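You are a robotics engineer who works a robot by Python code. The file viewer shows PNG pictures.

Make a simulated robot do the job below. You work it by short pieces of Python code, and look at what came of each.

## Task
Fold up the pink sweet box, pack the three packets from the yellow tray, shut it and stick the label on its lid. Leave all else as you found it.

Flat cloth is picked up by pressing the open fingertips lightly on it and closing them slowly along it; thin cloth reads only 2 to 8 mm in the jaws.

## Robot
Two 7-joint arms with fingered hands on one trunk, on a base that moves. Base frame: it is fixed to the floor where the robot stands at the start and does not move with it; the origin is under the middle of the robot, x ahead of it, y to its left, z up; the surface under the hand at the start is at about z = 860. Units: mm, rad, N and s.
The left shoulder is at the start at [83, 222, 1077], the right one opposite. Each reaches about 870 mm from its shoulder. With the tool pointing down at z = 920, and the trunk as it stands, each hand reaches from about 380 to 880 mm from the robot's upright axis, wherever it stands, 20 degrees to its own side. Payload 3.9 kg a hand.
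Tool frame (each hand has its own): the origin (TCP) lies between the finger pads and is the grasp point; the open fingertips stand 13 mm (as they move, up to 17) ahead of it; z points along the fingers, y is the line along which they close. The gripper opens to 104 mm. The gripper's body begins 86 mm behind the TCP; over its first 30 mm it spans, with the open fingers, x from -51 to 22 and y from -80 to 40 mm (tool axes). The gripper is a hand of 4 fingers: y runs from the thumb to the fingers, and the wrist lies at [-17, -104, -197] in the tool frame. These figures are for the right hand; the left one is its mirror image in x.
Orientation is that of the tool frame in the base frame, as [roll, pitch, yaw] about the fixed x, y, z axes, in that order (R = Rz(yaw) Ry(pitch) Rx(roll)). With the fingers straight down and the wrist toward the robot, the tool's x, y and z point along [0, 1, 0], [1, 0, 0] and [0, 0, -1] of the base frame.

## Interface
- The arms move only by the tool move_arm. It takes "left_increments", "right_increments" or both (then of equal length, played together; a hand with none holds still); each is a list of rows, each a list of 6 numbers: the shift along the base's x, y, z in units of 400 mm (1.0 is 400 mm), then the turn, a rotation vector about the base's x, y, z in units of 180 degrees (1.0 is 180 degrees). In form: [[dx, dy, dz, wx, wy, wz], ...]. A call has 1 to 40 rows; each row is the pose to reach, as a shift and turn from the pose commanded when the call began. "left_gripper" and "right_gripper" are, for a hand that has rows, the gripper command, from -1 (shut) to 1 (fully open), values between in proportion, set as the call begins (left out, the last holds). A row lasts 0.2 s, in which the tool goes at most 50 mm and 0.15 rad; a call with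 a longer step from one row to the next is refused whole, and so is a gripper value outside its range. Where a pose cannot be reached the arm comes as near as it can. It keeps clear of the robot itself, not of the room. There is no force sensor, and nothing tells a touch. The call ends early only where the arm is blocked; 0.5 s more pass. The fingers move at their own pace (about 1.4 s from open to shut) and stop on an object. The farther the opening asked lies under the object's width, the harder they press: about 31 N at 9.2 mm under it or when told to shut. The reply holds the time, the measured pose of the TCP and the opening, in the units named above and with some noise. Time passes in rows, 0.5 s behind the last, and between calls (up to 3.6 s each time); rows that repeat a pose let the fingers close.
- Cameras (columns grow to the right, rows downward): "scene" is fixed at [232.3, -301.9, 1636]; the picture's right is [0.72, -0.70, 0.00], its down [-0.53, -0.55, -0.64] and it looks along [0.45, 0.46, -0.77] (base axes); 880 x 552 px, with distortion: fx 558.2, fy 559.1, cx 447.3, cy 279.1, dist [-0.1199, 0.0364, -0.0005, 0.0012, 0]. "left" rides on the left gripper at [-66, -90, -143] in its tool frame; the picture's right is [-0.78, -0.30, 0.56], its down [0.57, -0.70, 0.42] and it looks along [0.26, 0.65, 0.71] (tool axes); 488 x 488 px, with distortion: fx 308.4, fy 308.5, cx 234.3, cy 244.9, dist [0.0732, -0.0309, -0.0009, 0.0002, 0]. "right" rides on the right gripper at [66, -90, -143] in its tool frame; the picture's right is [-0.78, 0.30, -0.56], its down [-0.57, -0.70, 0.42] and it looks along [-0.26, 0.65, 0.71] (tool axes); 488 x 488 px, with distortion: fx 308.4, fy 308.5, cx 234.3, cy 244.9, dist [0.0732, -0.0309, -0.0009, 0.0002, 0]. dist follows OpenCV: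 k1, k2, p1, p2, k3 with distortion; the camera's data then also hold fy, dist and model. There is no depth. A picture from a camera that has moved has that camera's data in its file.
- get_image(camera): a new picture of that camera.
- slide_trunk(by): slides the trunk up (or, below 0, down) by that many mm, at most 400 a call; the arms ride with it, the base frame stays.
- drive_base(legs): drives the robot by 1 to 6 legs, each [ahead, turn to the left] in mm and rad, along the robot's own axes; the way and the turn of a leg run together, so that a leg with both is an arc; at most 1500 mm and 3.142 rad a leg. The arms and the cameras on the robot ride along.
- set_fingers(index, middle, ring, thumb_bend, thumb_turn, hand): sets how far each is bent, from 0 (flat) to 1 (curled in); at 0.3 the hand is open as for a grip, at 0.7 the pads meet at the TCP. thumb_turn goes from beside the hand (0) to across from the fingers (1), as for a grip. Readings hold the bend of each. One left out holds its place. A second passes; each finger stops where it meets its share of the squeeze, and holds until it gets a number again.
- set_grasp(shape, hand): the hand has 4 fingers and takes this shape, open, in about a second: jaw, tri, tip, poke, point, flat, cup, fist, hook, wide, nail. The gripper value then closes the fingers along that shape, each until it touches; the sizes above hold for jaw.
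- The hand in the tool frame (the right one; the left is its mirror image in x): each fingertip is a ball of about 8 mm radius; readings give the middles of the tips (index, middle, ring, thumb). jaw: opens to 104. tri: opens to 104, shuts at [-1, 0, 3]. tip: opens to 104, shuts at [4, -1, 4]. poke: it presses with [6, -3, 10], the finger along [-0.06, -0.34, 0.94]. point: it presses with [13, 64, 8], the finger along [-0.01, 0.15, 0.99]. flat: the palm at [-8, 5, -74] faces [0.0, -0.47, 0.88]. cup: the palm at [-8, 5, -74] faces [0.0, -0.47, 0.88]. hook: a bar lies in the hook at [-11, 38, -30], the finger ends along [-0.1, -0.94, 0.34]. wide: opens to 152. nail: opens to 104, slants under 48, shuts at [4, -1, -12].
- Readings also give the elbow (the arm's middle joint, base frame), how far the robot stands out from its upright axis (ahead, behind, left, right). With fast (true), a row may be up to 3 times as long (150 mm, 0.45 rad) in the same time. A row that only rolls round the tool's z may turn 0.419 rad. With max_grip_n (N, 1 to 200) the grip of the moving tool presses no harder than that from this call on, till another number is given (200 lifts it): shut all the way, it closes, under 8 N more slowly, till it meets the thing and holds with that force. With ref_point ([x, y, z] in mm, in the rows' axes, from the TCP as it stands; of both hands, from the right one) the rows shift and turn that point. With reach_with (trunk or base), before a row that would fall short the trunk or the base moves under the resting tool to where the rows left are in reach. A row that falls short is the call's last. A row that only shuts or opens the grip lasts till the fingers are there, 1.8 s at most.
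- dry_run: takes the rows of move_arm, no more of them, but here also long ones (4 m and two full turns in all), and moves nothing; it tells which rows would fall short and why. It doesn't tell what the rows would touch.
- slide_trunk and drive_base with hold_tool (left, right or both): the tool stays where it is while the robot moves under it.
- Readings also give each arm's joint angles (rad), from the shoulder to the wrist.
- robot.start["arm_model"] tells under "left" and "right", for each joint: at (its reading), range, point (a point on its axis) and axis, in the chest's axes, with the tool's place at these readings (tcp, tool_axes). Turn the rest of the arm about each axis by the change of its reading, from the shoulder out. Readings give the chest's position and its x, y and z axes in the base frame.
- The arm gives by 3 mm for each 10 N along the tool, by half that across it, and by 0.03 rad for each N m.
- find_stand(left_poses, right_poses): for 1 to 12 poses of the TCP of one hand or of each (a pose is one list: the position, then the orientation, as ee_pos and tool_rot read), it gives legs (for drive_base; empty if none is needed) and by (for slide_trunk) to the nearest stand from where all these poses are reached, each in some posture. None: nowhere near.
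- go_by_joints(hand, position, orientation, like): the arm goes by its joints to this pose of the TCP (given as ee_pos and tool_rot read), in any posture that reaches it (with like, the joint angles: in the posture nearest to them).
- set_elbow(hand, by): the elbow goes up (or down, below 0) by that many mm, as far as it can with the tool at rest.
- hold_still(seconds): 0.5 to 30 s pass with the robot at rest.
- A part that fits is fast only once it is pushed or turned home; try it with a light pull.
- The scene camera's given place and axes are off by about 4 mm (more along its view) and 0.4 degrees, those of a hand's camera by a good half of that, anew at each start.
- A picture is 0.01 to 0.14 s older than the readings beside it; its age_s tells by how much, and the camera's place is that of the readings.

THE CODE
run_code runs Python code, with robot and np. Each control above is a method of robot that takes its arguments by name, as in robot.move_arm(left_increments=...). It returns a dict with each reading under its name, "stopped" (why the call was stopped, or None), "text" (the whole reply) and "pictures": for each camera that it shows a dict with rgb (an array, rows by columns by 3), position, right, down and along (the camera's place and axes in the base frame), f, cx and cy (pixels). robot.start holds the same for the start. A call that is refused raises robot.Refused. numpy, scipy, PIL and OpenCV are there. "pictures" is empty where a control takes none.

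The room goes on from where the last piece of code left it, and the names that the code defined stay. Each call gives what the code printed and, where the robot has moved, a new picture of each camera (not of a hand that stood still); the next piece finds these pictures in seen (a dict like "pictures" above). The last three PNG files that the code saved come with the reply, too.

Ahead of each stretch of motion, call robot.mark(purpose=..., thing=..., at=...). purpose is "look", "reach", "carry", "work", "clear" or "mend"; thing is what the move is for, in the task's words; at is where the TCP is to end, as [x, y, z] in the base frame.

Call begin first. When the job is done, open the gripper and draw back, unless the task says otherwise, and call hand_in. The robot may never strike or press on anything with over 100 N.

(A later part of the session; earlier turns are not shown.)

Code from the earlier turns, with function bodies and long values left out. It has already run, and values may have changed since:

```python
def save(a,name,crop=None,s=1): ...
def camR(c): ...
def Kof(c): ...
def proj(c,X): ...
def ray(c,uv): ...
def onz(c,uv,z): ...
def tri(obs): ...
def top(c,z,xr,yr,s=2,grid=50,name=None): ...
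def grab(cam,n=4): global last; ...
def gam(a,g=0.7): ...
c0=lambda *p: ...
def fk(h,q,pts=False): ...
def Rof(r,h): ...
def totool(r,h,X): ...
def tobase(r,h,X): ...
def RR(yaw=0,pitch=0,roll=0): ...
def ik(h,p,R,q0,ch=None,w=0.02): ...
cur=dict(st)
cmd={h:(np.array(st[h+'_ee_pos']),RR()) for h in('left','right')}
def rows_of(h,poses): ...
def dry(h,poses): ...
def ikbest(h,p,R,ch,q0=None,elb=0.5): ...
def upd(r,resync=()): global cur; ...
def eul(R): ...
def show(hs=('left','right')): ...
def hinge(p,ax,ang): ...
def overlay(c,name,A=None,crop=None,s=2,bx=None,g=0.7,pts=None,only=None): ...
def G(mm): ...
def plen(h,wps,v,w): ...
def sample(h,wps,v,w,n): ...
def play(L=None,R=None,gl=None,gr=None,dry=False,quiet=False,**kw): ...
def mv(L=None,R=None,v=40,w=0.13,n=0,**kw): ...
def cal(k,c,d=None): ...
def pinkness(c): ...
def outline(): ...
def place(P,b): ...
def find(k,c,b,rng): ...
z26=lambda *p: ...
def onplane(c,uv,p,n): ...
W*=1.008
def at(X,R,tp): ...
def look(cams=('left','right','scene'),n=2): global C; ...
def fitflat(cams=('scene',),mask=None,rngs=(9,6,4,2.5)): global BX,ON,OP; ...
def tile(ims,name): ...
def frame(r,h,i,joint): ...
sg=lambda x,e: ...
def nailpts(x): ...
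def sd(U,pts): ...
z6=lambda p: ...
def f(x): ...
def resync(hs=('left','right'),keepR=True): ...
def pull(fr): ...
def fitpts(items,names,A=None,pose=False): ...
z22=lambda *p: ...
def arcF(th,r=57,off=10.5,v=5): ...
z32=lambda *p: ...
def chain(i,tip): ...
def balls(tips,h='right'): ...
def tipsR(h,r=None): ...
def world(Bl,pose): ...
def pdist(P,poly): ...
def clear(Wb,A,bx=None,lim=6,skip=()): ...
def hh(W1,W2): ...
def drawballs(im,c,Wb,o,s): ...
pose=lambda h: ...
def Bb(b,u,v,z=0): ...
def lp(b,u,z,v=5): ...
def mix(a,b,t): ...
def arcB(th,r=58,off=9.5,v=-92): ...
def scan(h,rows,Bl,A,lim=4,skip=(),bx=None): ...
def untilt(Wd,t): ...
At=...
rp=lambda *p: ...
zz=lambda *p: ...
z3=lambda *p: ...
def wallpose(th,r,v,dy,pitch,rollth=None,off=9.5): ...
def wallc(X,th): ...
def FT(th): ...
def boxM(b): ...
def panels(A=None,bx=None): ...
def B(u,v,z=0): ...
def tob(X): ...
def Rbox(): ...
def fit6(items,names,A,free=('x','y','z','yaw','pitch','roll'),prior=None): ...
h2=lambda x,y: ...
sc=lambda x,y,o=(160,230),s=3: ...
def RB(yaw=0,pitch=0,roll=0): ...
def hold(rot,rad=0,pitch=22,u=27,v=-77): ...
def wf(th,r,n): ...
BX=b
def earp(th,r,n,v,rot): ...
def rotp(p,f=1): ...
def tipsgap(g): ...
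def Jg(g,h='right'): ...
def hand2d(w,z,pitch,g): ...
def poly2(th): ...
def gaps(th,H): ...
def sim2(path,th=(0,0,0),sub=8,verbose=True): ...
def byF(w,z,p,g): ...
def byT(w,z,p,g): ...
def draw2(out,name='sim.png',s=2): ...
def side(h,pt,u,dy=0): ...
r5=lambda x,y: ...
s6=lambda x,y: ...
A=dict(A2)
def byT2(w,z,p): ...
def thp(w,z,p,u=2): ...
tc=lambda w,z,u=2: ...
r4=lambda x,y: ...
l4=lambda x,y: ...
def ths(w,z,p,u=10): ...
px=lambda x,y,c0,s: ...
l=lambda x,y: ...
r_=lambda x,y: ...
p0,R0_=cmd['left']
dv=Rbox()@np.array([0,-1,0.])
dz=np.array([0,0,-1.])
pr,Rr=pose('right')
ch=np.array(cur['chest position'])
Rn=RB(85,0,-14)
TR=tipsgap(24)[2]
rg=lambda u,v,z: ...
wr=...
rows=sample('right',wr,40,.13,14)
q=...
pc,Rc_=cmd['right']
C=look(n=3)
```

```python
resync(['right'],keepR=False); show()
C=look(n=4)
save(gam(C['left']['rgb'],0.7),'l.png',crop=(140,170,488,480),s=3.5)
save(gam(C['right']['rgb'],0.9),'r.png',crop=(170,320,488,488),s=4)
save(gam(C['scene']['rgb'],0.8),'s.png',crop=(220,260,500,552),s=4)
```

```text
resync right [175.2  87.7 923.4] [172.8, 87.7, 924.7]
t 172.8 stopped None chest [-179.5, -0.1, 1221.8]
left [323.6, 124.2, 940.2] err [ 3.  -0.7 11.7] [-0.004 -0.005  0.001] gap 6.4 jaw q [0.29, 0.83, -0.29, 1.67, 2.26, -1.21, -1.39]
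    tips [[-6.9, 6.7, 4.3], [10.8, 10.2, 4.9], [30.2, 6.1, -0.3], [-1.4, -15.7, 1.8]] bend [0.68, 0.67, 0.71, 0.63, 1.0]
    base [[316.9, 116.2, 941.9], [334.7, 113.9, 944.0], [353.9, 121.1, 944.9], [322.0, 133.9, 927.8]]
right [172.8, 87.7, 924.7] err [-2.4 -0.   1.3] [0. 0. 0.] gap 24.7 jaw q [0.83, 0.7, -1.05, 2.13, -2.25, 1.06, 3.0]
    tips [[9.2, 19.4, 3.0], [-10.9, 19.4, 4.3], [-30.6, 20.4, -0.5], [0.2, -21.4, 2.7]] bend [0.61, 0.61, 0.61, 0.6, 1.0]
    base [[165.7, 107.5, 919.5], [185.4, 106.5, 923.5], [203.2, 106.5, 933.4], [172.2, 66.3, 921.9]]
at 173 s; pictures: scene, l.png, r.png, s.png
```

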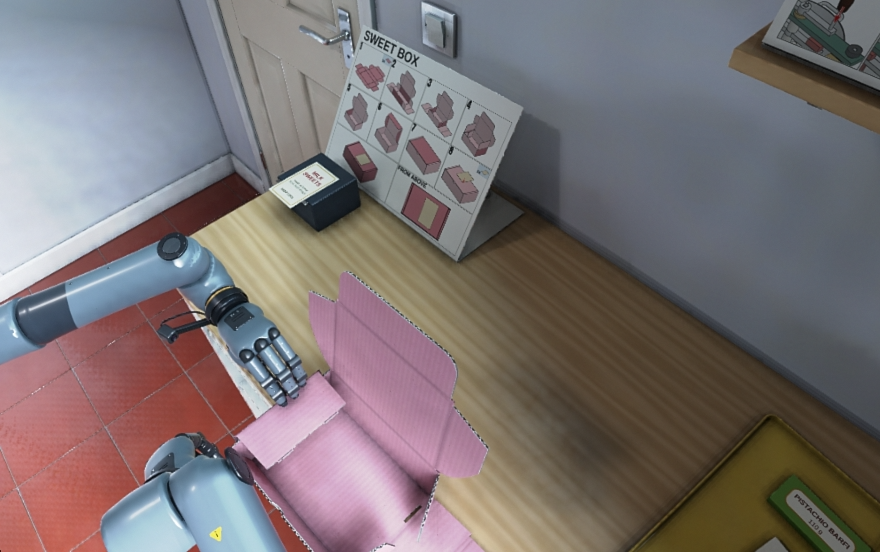

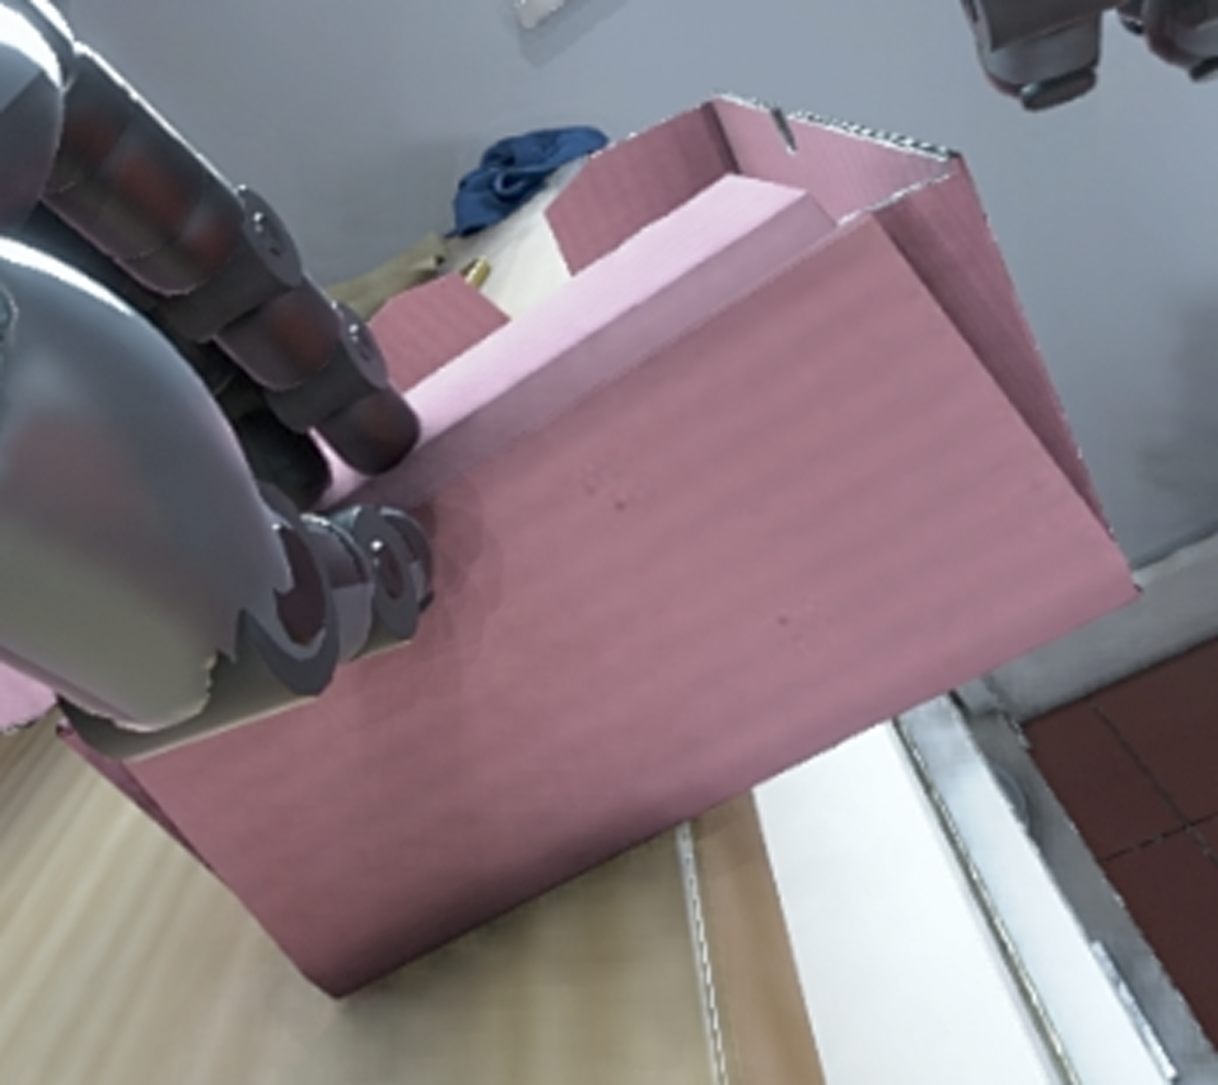

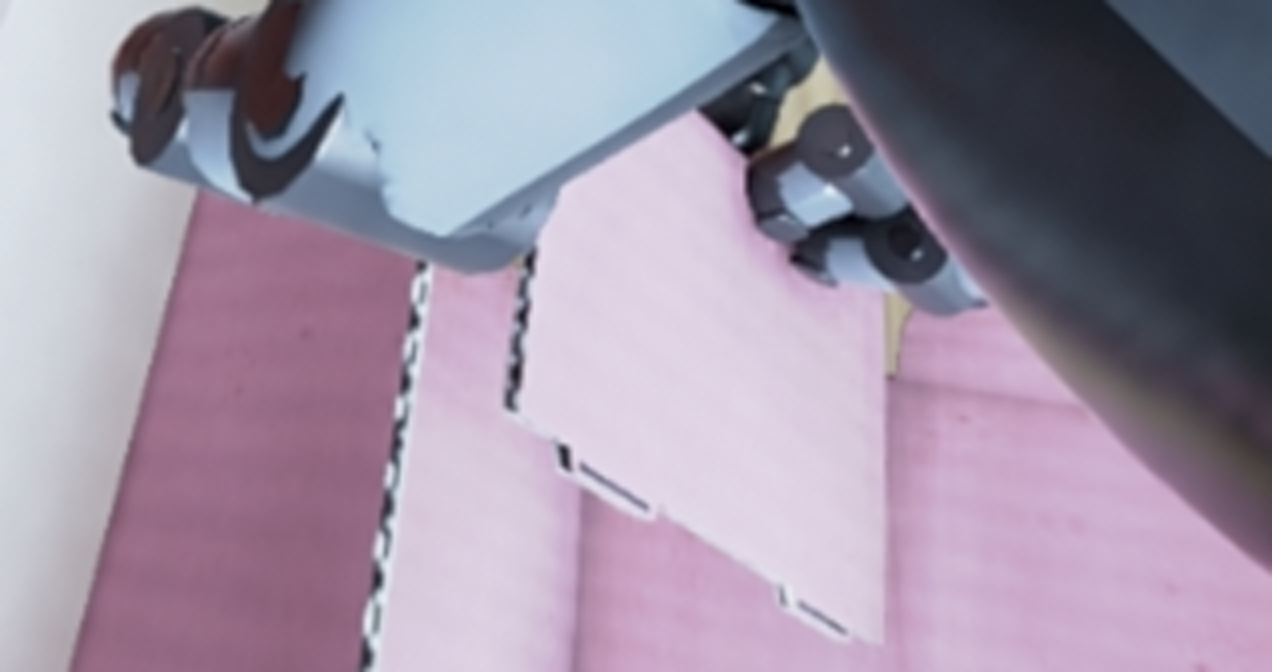

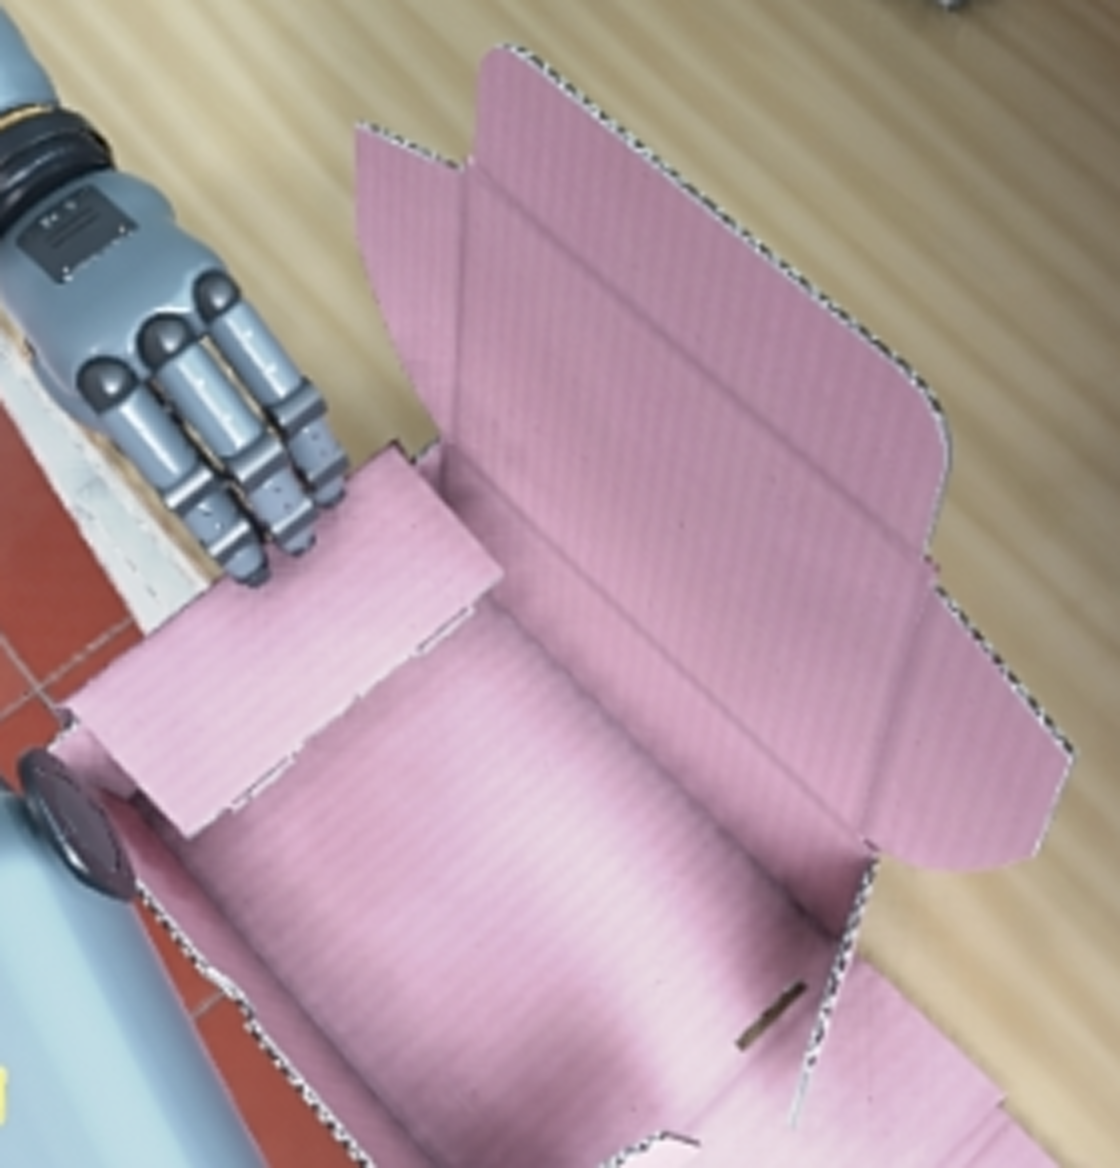

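```python
cl,cr,cs=C['left'],C['right'],C['scene']
l=lambda x,y:px(x,y,(140,170),3.5); r_=lambda x,y:px(x,y,(170,320),4); s_=lambda x,y:px(x,y,(220,260),4)
it=[(cl,'L1',0,l(1138,592)),(cl,'L1',1,l(868,212)),(cl,'L1',3,l(338,996)),(cl,'L2',1,l(806,191)),(cl,'L3',1,l(730,174)),(cl,'F',2,l(958,157)),(cl,'F',8,l(718,98)),
(cr,'L3',1,r_(510,408)),(cr,'L3',2,r_(882,642)),(cs,'L3',1,s_(188,836)),(cs,'L3',2,s_(503,573)),(cs,'lid',2,s_(466,165)),(cs,'lid',3,s_(928,562)),(cs,'B',3,s_(876,852)),(cs,'B',2,s_(438,440)),(cs,'slotcR1',0,s_(740,1043)),(cs,'slotcR1',1,s_(803,987))]
a,b=fit6(it,['F','B','lid','L1','L2','L3'],A,free=('x','y','z','yaw','roll','pitch'))
overlay(C['left'],'o1.png',a,s=3,bx=b,crop=(140,170,488,480),only=['F','FL','BL','L1','L2','L3'])
overlay(C['scene'],'o3.png',a,bx=b,s=4,crop=(220,260,500,552))
```

```text
{'F': 76.0, 'B': 79.2, 'lid': -2.8, 'L1': 86.3, 'L2': 27.3, 'L3': 70.0} {'x': 315.6, 'y': 3.6, 'z': 861.7, 'yaw': 1.8, 'pitch': -0.3, 'roll': 0.2} res [1.  2.1 0.6 1.3 0.9 1.  0.4 0.9 0.6 0.4 1.3 0.8 1.1 0.6 0.8 0.7 2. ]
at 173 s; pictures: o1.png, o3.png
```

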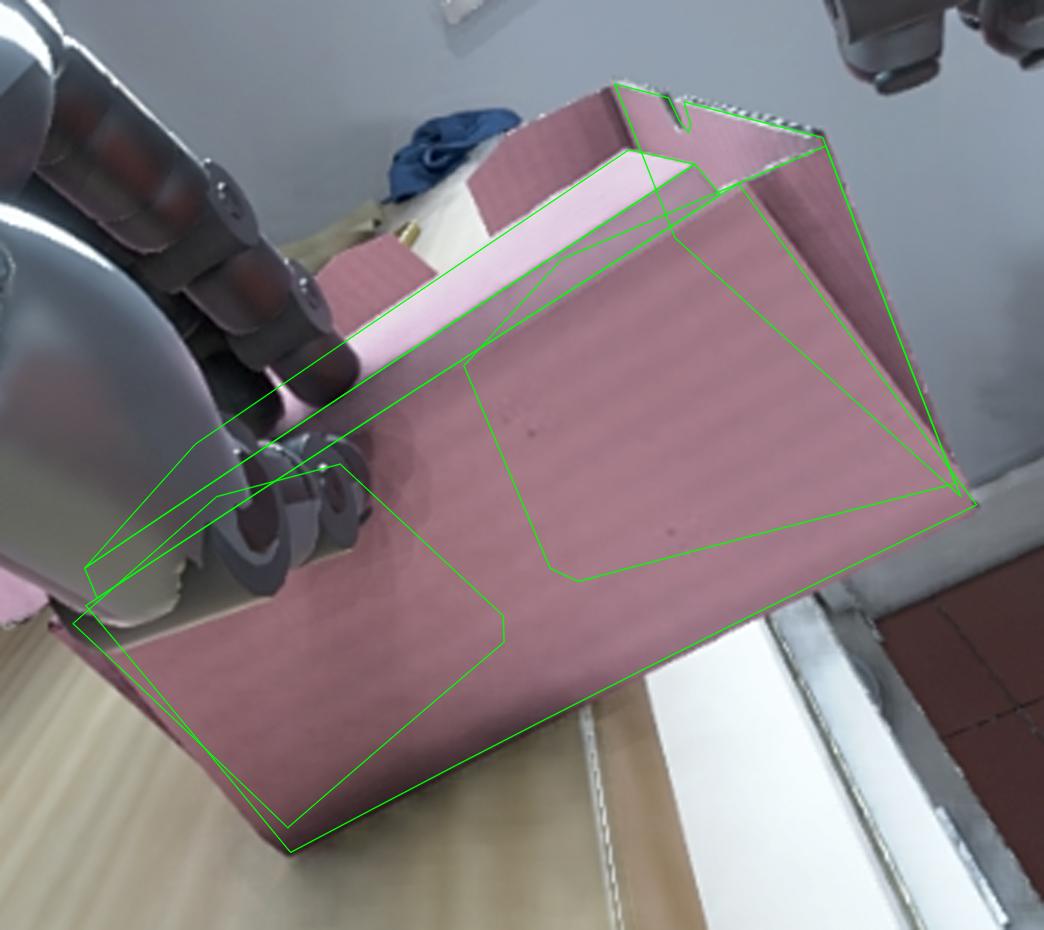

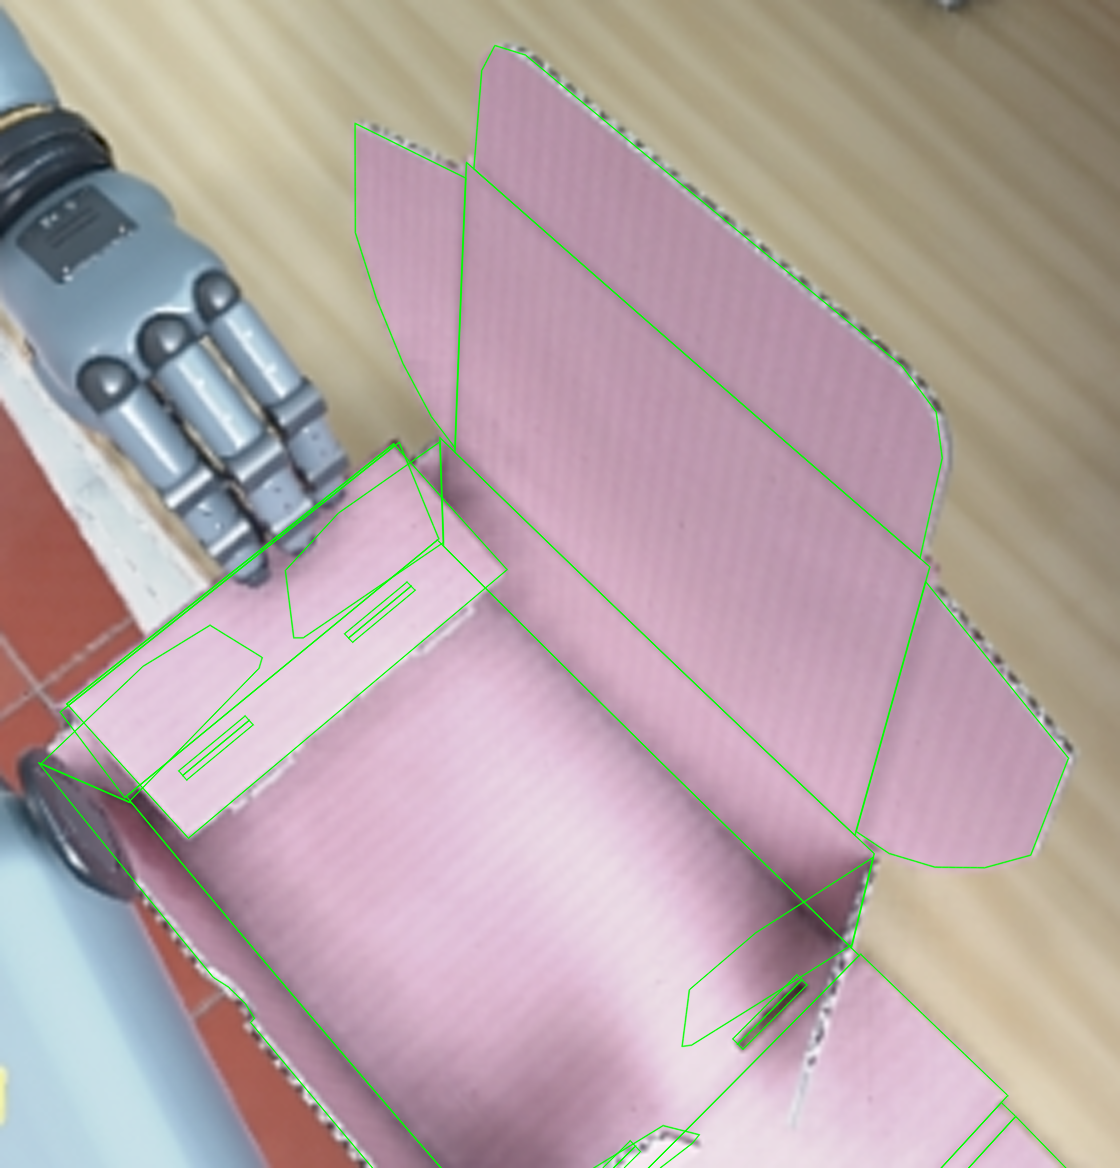

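```python
A=a; BX.update(x=315.4,y=3.6,z=862.,yaw=1.8,pitch=0.,roll=0.)
Rn=RB(96,0,-14)
wr=[rg(-107,93,60),rg(-97,90,56),rg(-91,90,56),rg(-86.5,90,56)]
if play(R=wr[:1],dry=False,quiet=True) if False else mv(R=wr,dry=True):
    robot.mark(purpose='work',thing='pink sweet box (front wall upright)',at=[float(x) for x in wr[-1][0]])
    rows=sample('right',wr[:1],20,.1,2)+wr[1:]
    play(R=rows); show(['left'])
    print(tob(tobase(cur,'right',cur['right_fingertips'])),tob(tobase(cur,'left',cur['left_fingertips'])))
C=look(n=4)
overlay(C['left'],'o1.png',dict(A,F=87),s=3,crop=(140,170,488,480),only=['F','L1'])
overlay(C['scene'],'o3.png',dict(A,F=87),s=4,crop=(220,260,500,552),only=['F','lid','B','L3'])
```

```text
every row is in reach
t 174.2 stopped None chest [-178.3, -0.6, 1220.8]
right [199.3, 66.7, 912.5] err [ 0.5 -0.1  1.5] [-0.004 -0.001 -0.003] gap 24.7 jaw q [0.78, 0.76, -1.01, 2.0, -1.97, 0.98, 2.58]
    tips [[9.2, 19.4, 3.0], [-10.9, 19.4, 4.3], [-30.6, 20.4, -0.5], [0.2, -21.4, 2.7]] bend [0.61, 0.61, 0.61, 0.6, 1.0]
    base [[188.6, 84.8, 907.3], [208.2, 87.5, 910.9], [225.9, 90.9, 920.3], [202.6, 45.5, 909.9]]
t 174.2 stopped None chest [-178.3, -0.6, 1220.8]
left [323.6, 124.0, 940.1] err [ 3.  -0.9 11.6] [-0.002 -0.005  0.   ] gap 6.4 jaw q [0.29, 0.84, -0.29, 1.68, 2.26, -1.21, -1.39]
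    tips [[-6.9, 6.7, 4.3], [10.8, 10.2, 4.9], [30.2, 6.1, -0.3], [-1.4, -15.7, 1.8]] bend [0.68, 0.67, 0.71, 0.63, 1.0]
    base [[316.9, 116.0, 941.8], [334.7, 113.7, 943.9], [353.9, 120.8, 944.8], [322.0, 133.8, 927.7]]
[[-124.2   85.2   45.3]
 [-104.5   87.2   48.9]
 [ -86.7   90.1   58.3]
 [-111.4   45.5   47.9]] [[  5.1 112.3  79.8]
 [ 22.7 109.4  81.9]
 [ 42.1 115.9  82.8]
 [ 10.7 129.9  65.7]]
at 174 s; pictures: scene, right, o1.png, o3.png
```

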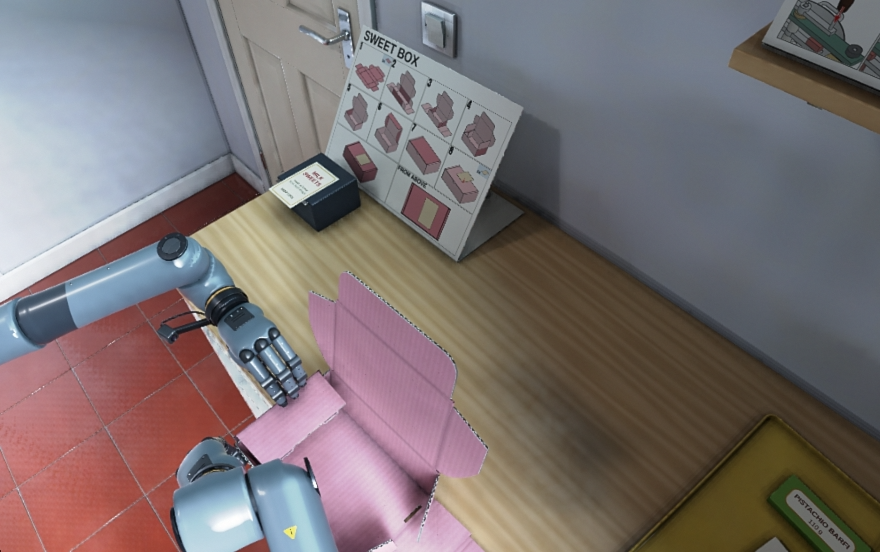

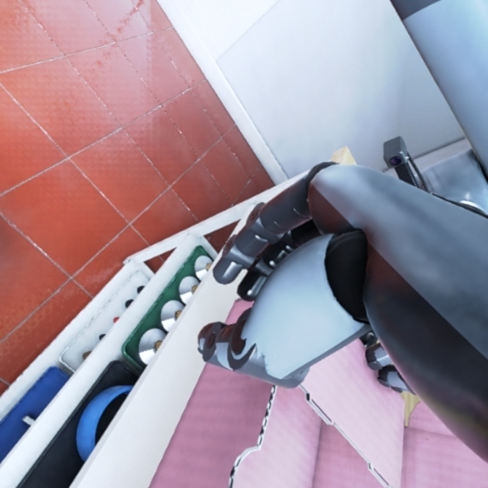

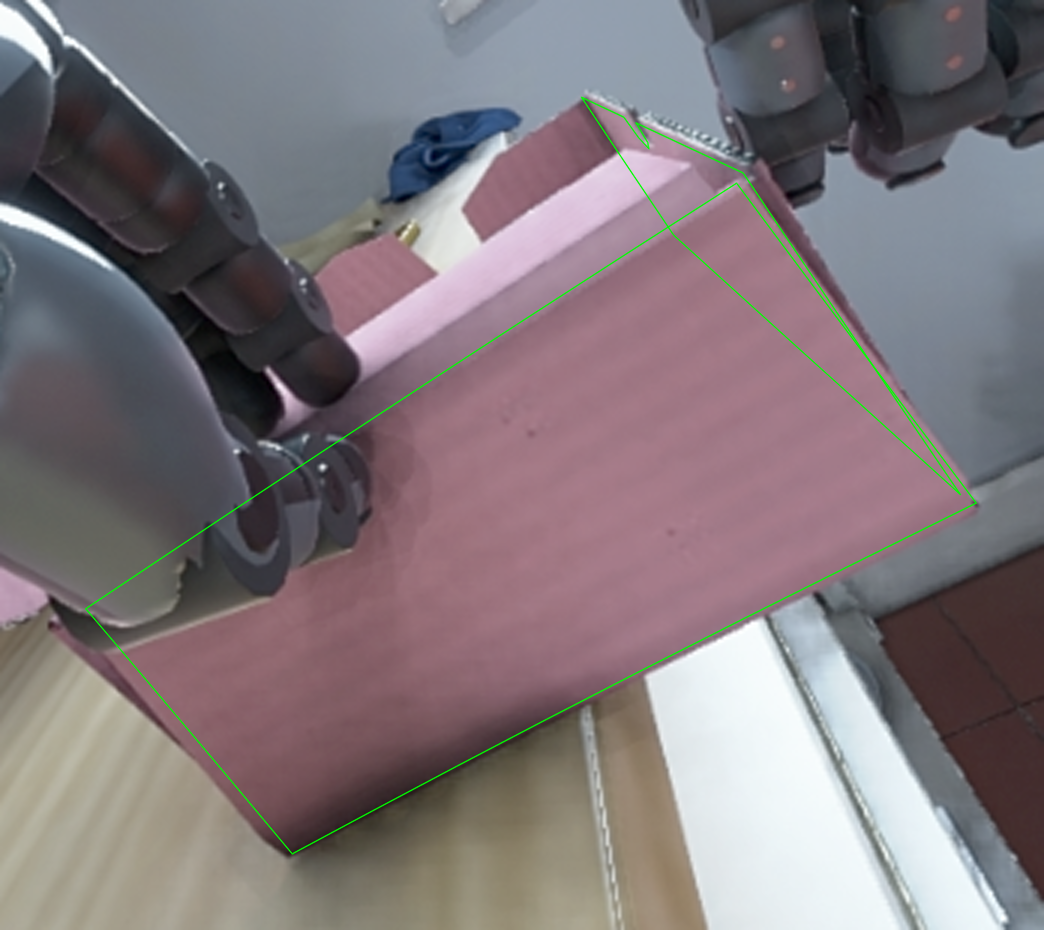

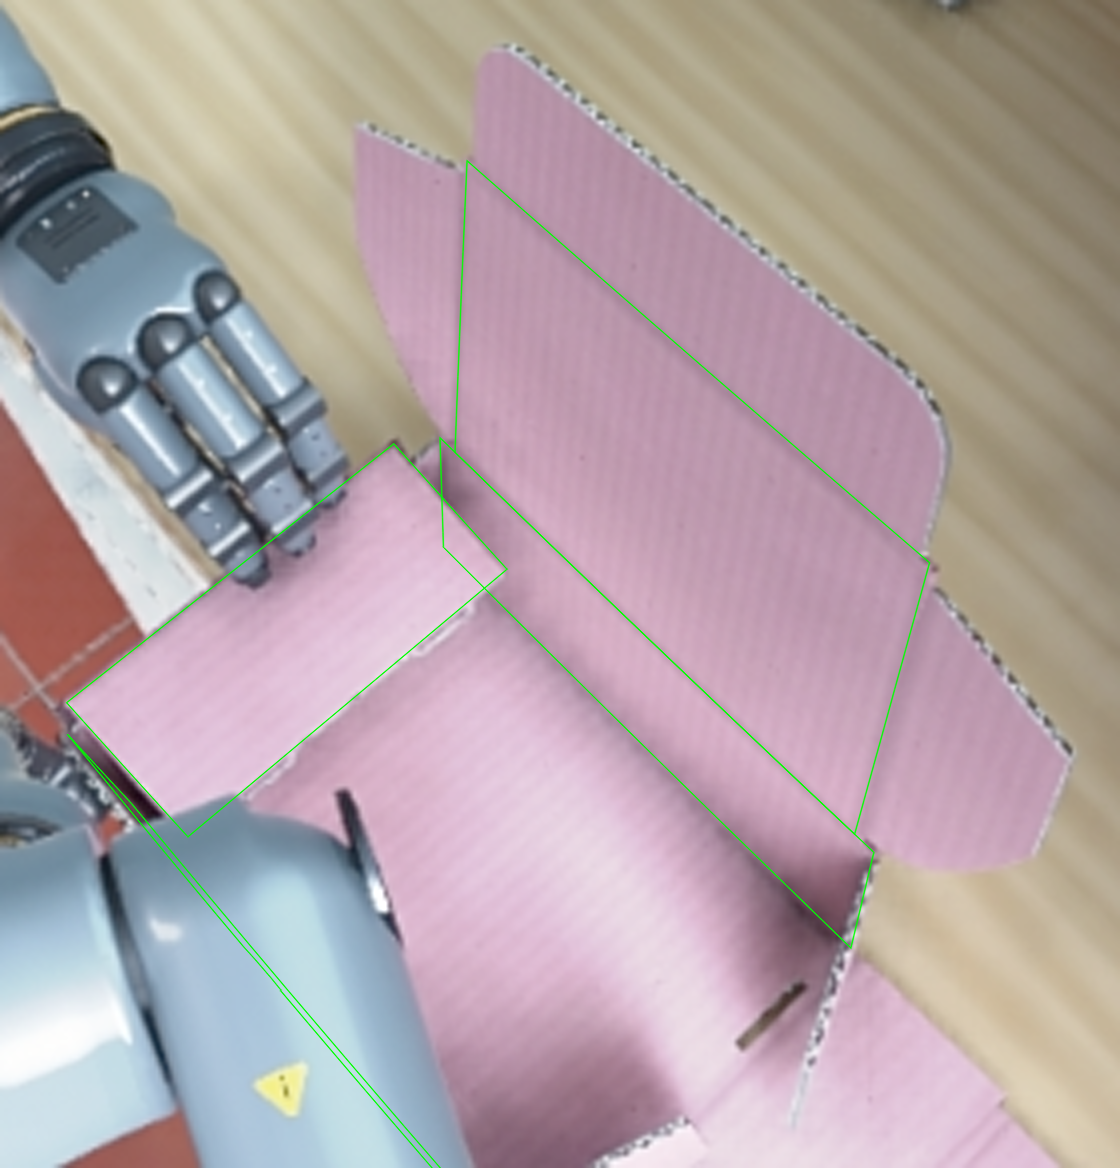

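```python
T14=tipsgap(14)[3]
t14=lambda w,z,p,u=10:at(B(u,W+w,z),RB(-90,p),T14)
rows=[t14(12,58,40),t14(10.5,59,33),t14(9.7,58,26),t14(9.4,56,19),t14(9.3,54,12),t14(9.3,51,6),t14(9.3,48,0)]
if play(L=rows,dry=True):
    robot.mark(purpose='work',thing='pink sweet box (roll the left inner wall over)',at=[float(x) for x in rows[-1][0]])
    play(L=rows,gl=14)
    print(tob(tobase(cur,'left',cur['left_fingertips'])))
C=look(n=4)
At=dict(A,F=86,B=83,L1=90,L2=85,L3=80)
overlay(C['left'],'o1.png',None,s=2.5,crop=(100,40,488,488))
overlay(C['right'],'o2.png',None,s=3,crop=(200,280,488,488),g=.9)
overlay(C['scene'],'o3.png',At,s=4,crop=(220,260,500,552),only=['lid','L3'])
```

```text
every row is in reach
!!! stopped stopped in row 7 (left hand): the arm was blocked; the commanded pose is now the measured one
t 176.2 stopped stopped in row 7 (left hand): the arm was blocked; the commanded pose is now the measured one chest [-176.6, 0.7, 1220.0]
left [330.5, 106.6, 946.0] err [ 8.5 -6.1 33. ] [-0.058 -0.011  0.001] gap 4.4 jaw q [0.67, 1.02, -0.68, 1.99, 1.65, -1.16, -0.69]
    tips [[-7.5, 13.0, 7.9], [10.9, 13.8, 5.2], [30.2, 8.5, 0.2], [-0.8, -12.7, 2.4]] bend [0.61, 0.64, 0.7, 0.66, 1.0]
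    base [[323.5, 92.9, 938.8], [341.9, 92.9, 941.7], [361.0, 99.1, 946.6], [329.3, 119.1, 942.9]]
right [201.3, 67.5, 910.4] err [ 2.5  0.7 -0.6] [-0.002  0.002 -0.007] gap 24.8 jaw q [0.78, 0.76, -1.01, 2.0, -1.97, 0.98, 2.58]
    tips [[9.2, 19.4, 3.0], [-10.9, 19.4, 4.3], [-30.6, 20.4, -0.5], [0.2, -21.4, 2.7]] bend [0.61, 0.61, 0.61, 0.6, 1.0]
    base [[190.7, 85.7, 905.3], [210.3, 88.2, 908.8], [228.0, 91.6, 918.2], [204.5, 46.3, 907.8]]
Traceback (most recent call last):
  File "code132", line 6, in <module>
    play(L=rows,gl=14)
    ~~~~^^^^^^^^^^^^^^
  File "code13", line 30, in play
    print('!!! stopped',r['stopped']); show(); upd(r,[h for h,x in(('left',L),('right',R)) if x is not None]); raise RuntimeError('stopped')
                                                                                                               ^^^^^^^^^^^^^^^^^^^^^^^^^^^^^
RuntimeError: stopped
at 176 s; pictures: scene, left
```

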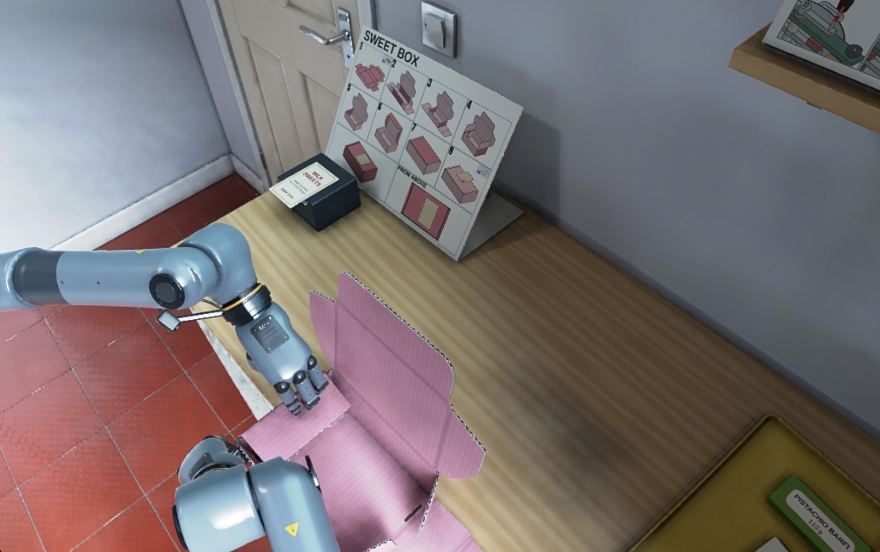

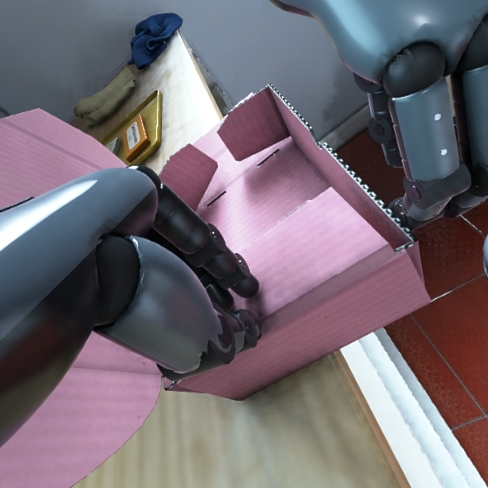

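```python
resync(['left'],keepR=False); print(tob(tobase(cur,'left',cur['left_fingertips'])))
C=look(n=6)
save(gam(C['left']['rgb'],0.7),'l.png',crop=(140,170,450,420),s=4)
save(gam(C['right']['rgb'],1.0),'r.png',crop=(230,310,488,488),s=5)
save(gam(C['scene']['rgb'],0.9),'s.png',crop=(225,345,385,480),s=7)
```

```text
resync left [327.6 107.1 942. ] [330.5, 106.6, 946.0]
[[ 10.9  89.   76.8]
 [ 29.3  88.4  79.7]
 [ 48.5  94.   84.6]
 [ 17.5 115.   80.9]]
at 177 s; pictures: scene, l.png, r.png, s.png
```

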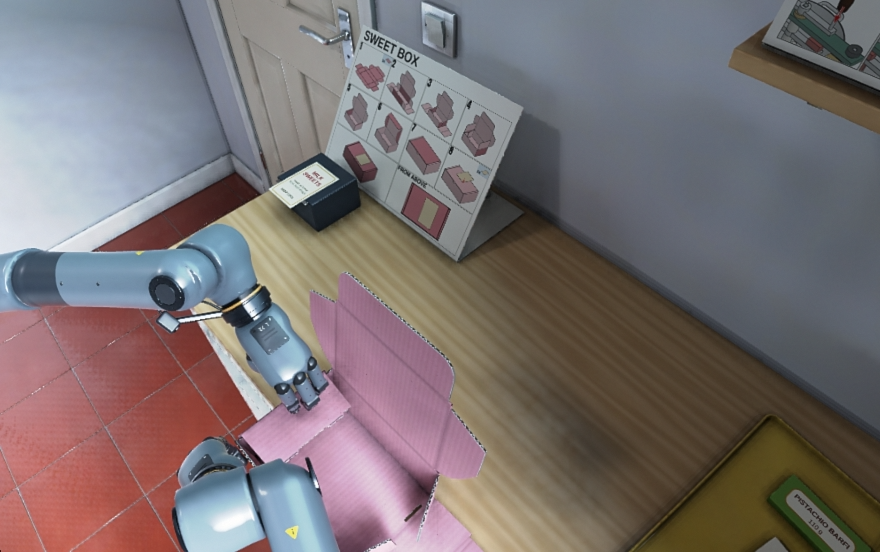

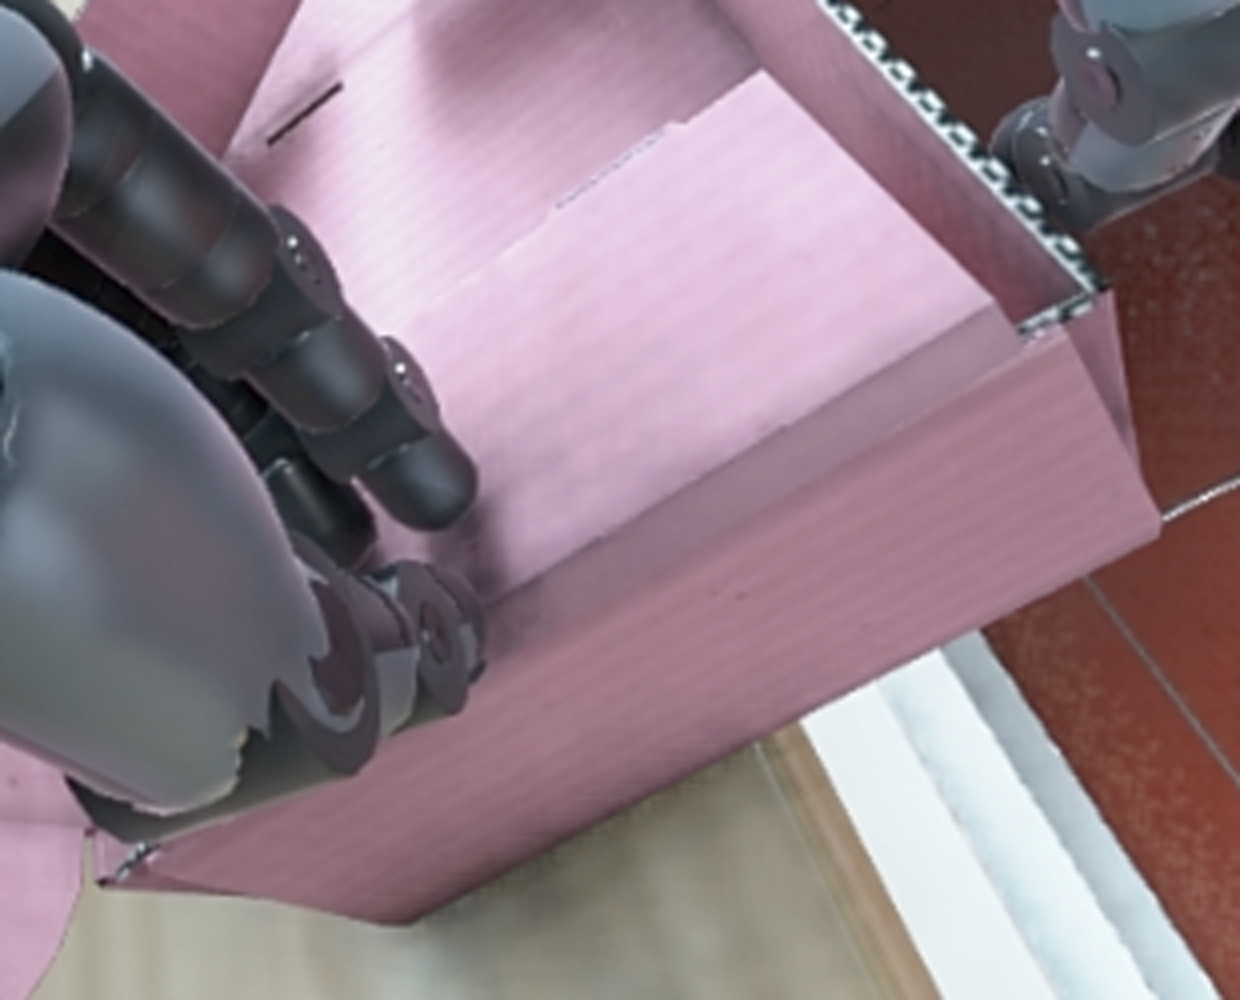

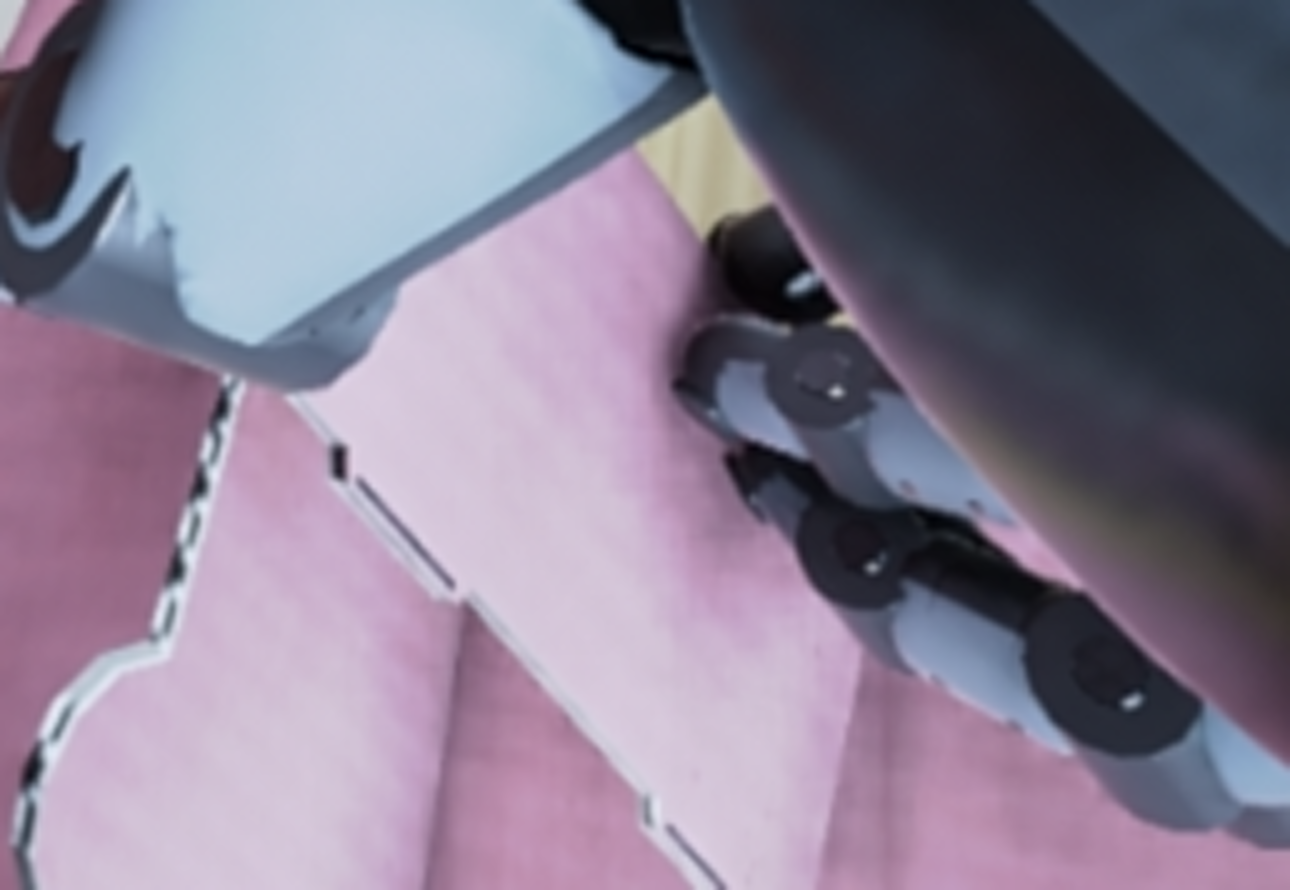

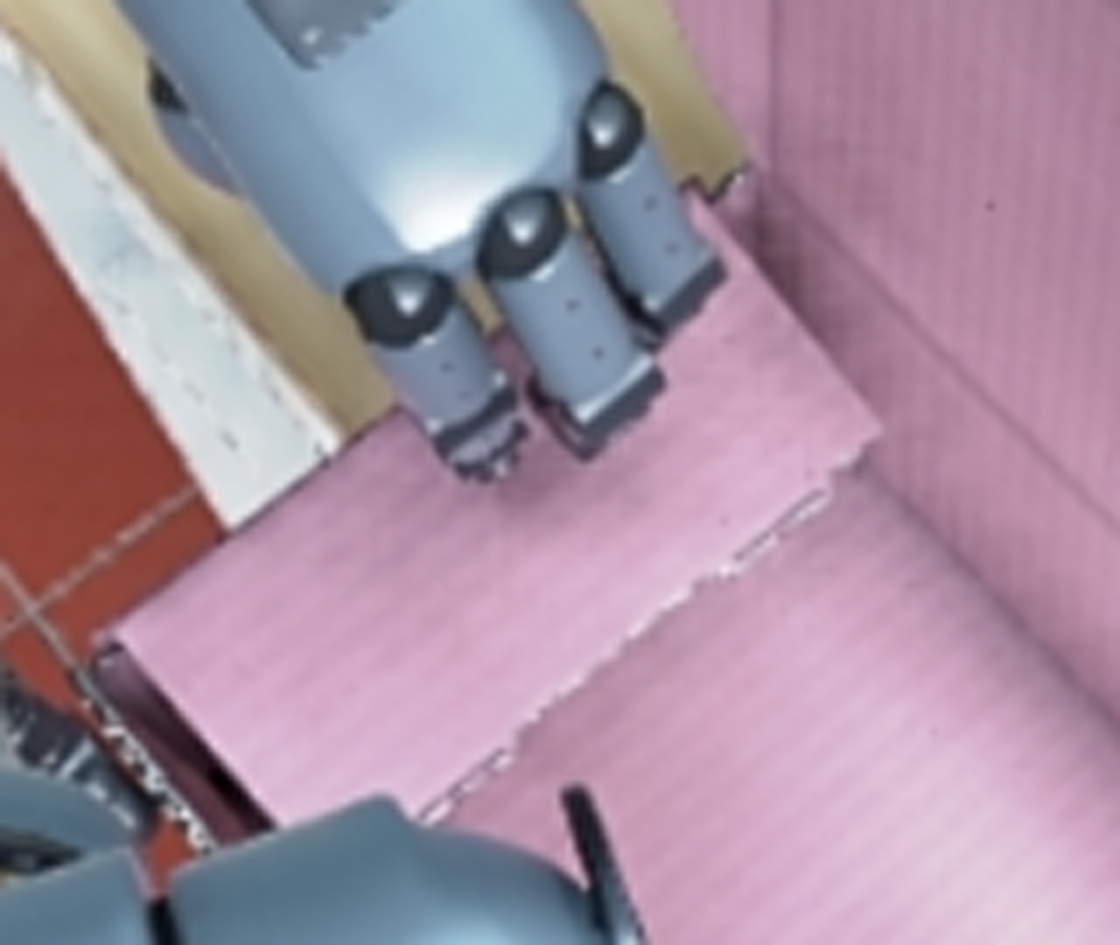

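```python
cl,cr,cs=C['left'],C['right'],C['scene']
l=lambda x,y:px(x,y,(140,170),4); s_=lambda x,y:px(x,y,(225,345),7)
it=[(cl,'L1',0,l(1160,535)),(cl,'L1',1,l(1062,333)),(cl,'L1',3,l(405,925)),(cl,'L1',2,l(150,848)),(cl,'L2',0,l(1030,355)),(cl,'L2',1,l(990,305)),(cl,'L3',1,l(762,70)),(cl,'F',2,l(1108,290)),(cl,'B',2,l(102,882)),(cl,'slotcR1',1,l(270,142)),(cl,'slotcR1',0,l(340,87)),
(cs,'L3',2,s_(880,432)),(cs,'L3',0,s_(118,640)),(cs,'B',2,s_(748,168)),(cs,'L1',2,s_(690,182))]
a,b=fit6(it,['F','B','L1','L2','L3'],A,free=('x','y','z','yaw'))
overlay(C['left'],'o1.png',a,s=4,bx=b,crop=(140,170,450,420),only=['F','FL','BL','L1','L2','L3','B'])
overlay(C['scene'],'o3.png',a,bx=b,s=4,crop=(220,260,500,552))
```

```text
{'F': 82.8, 'B': 79.8, 'L1': 90.8, 'L2': 59.1, 'L3': 40.0} {'x': 317.3, 'y': 6.3, 'z': 861.9, 'yaw': 0.2, 'pitch': 0.0, 'roll': 0.0} res [0.3 1.7 0.2 3.8 1.5 1.3 1.2 0.3 1.  2.2 2.5 1.9 0.6 1.6 1.2]
at 177 s; pictures: o1.png, o3.png
```

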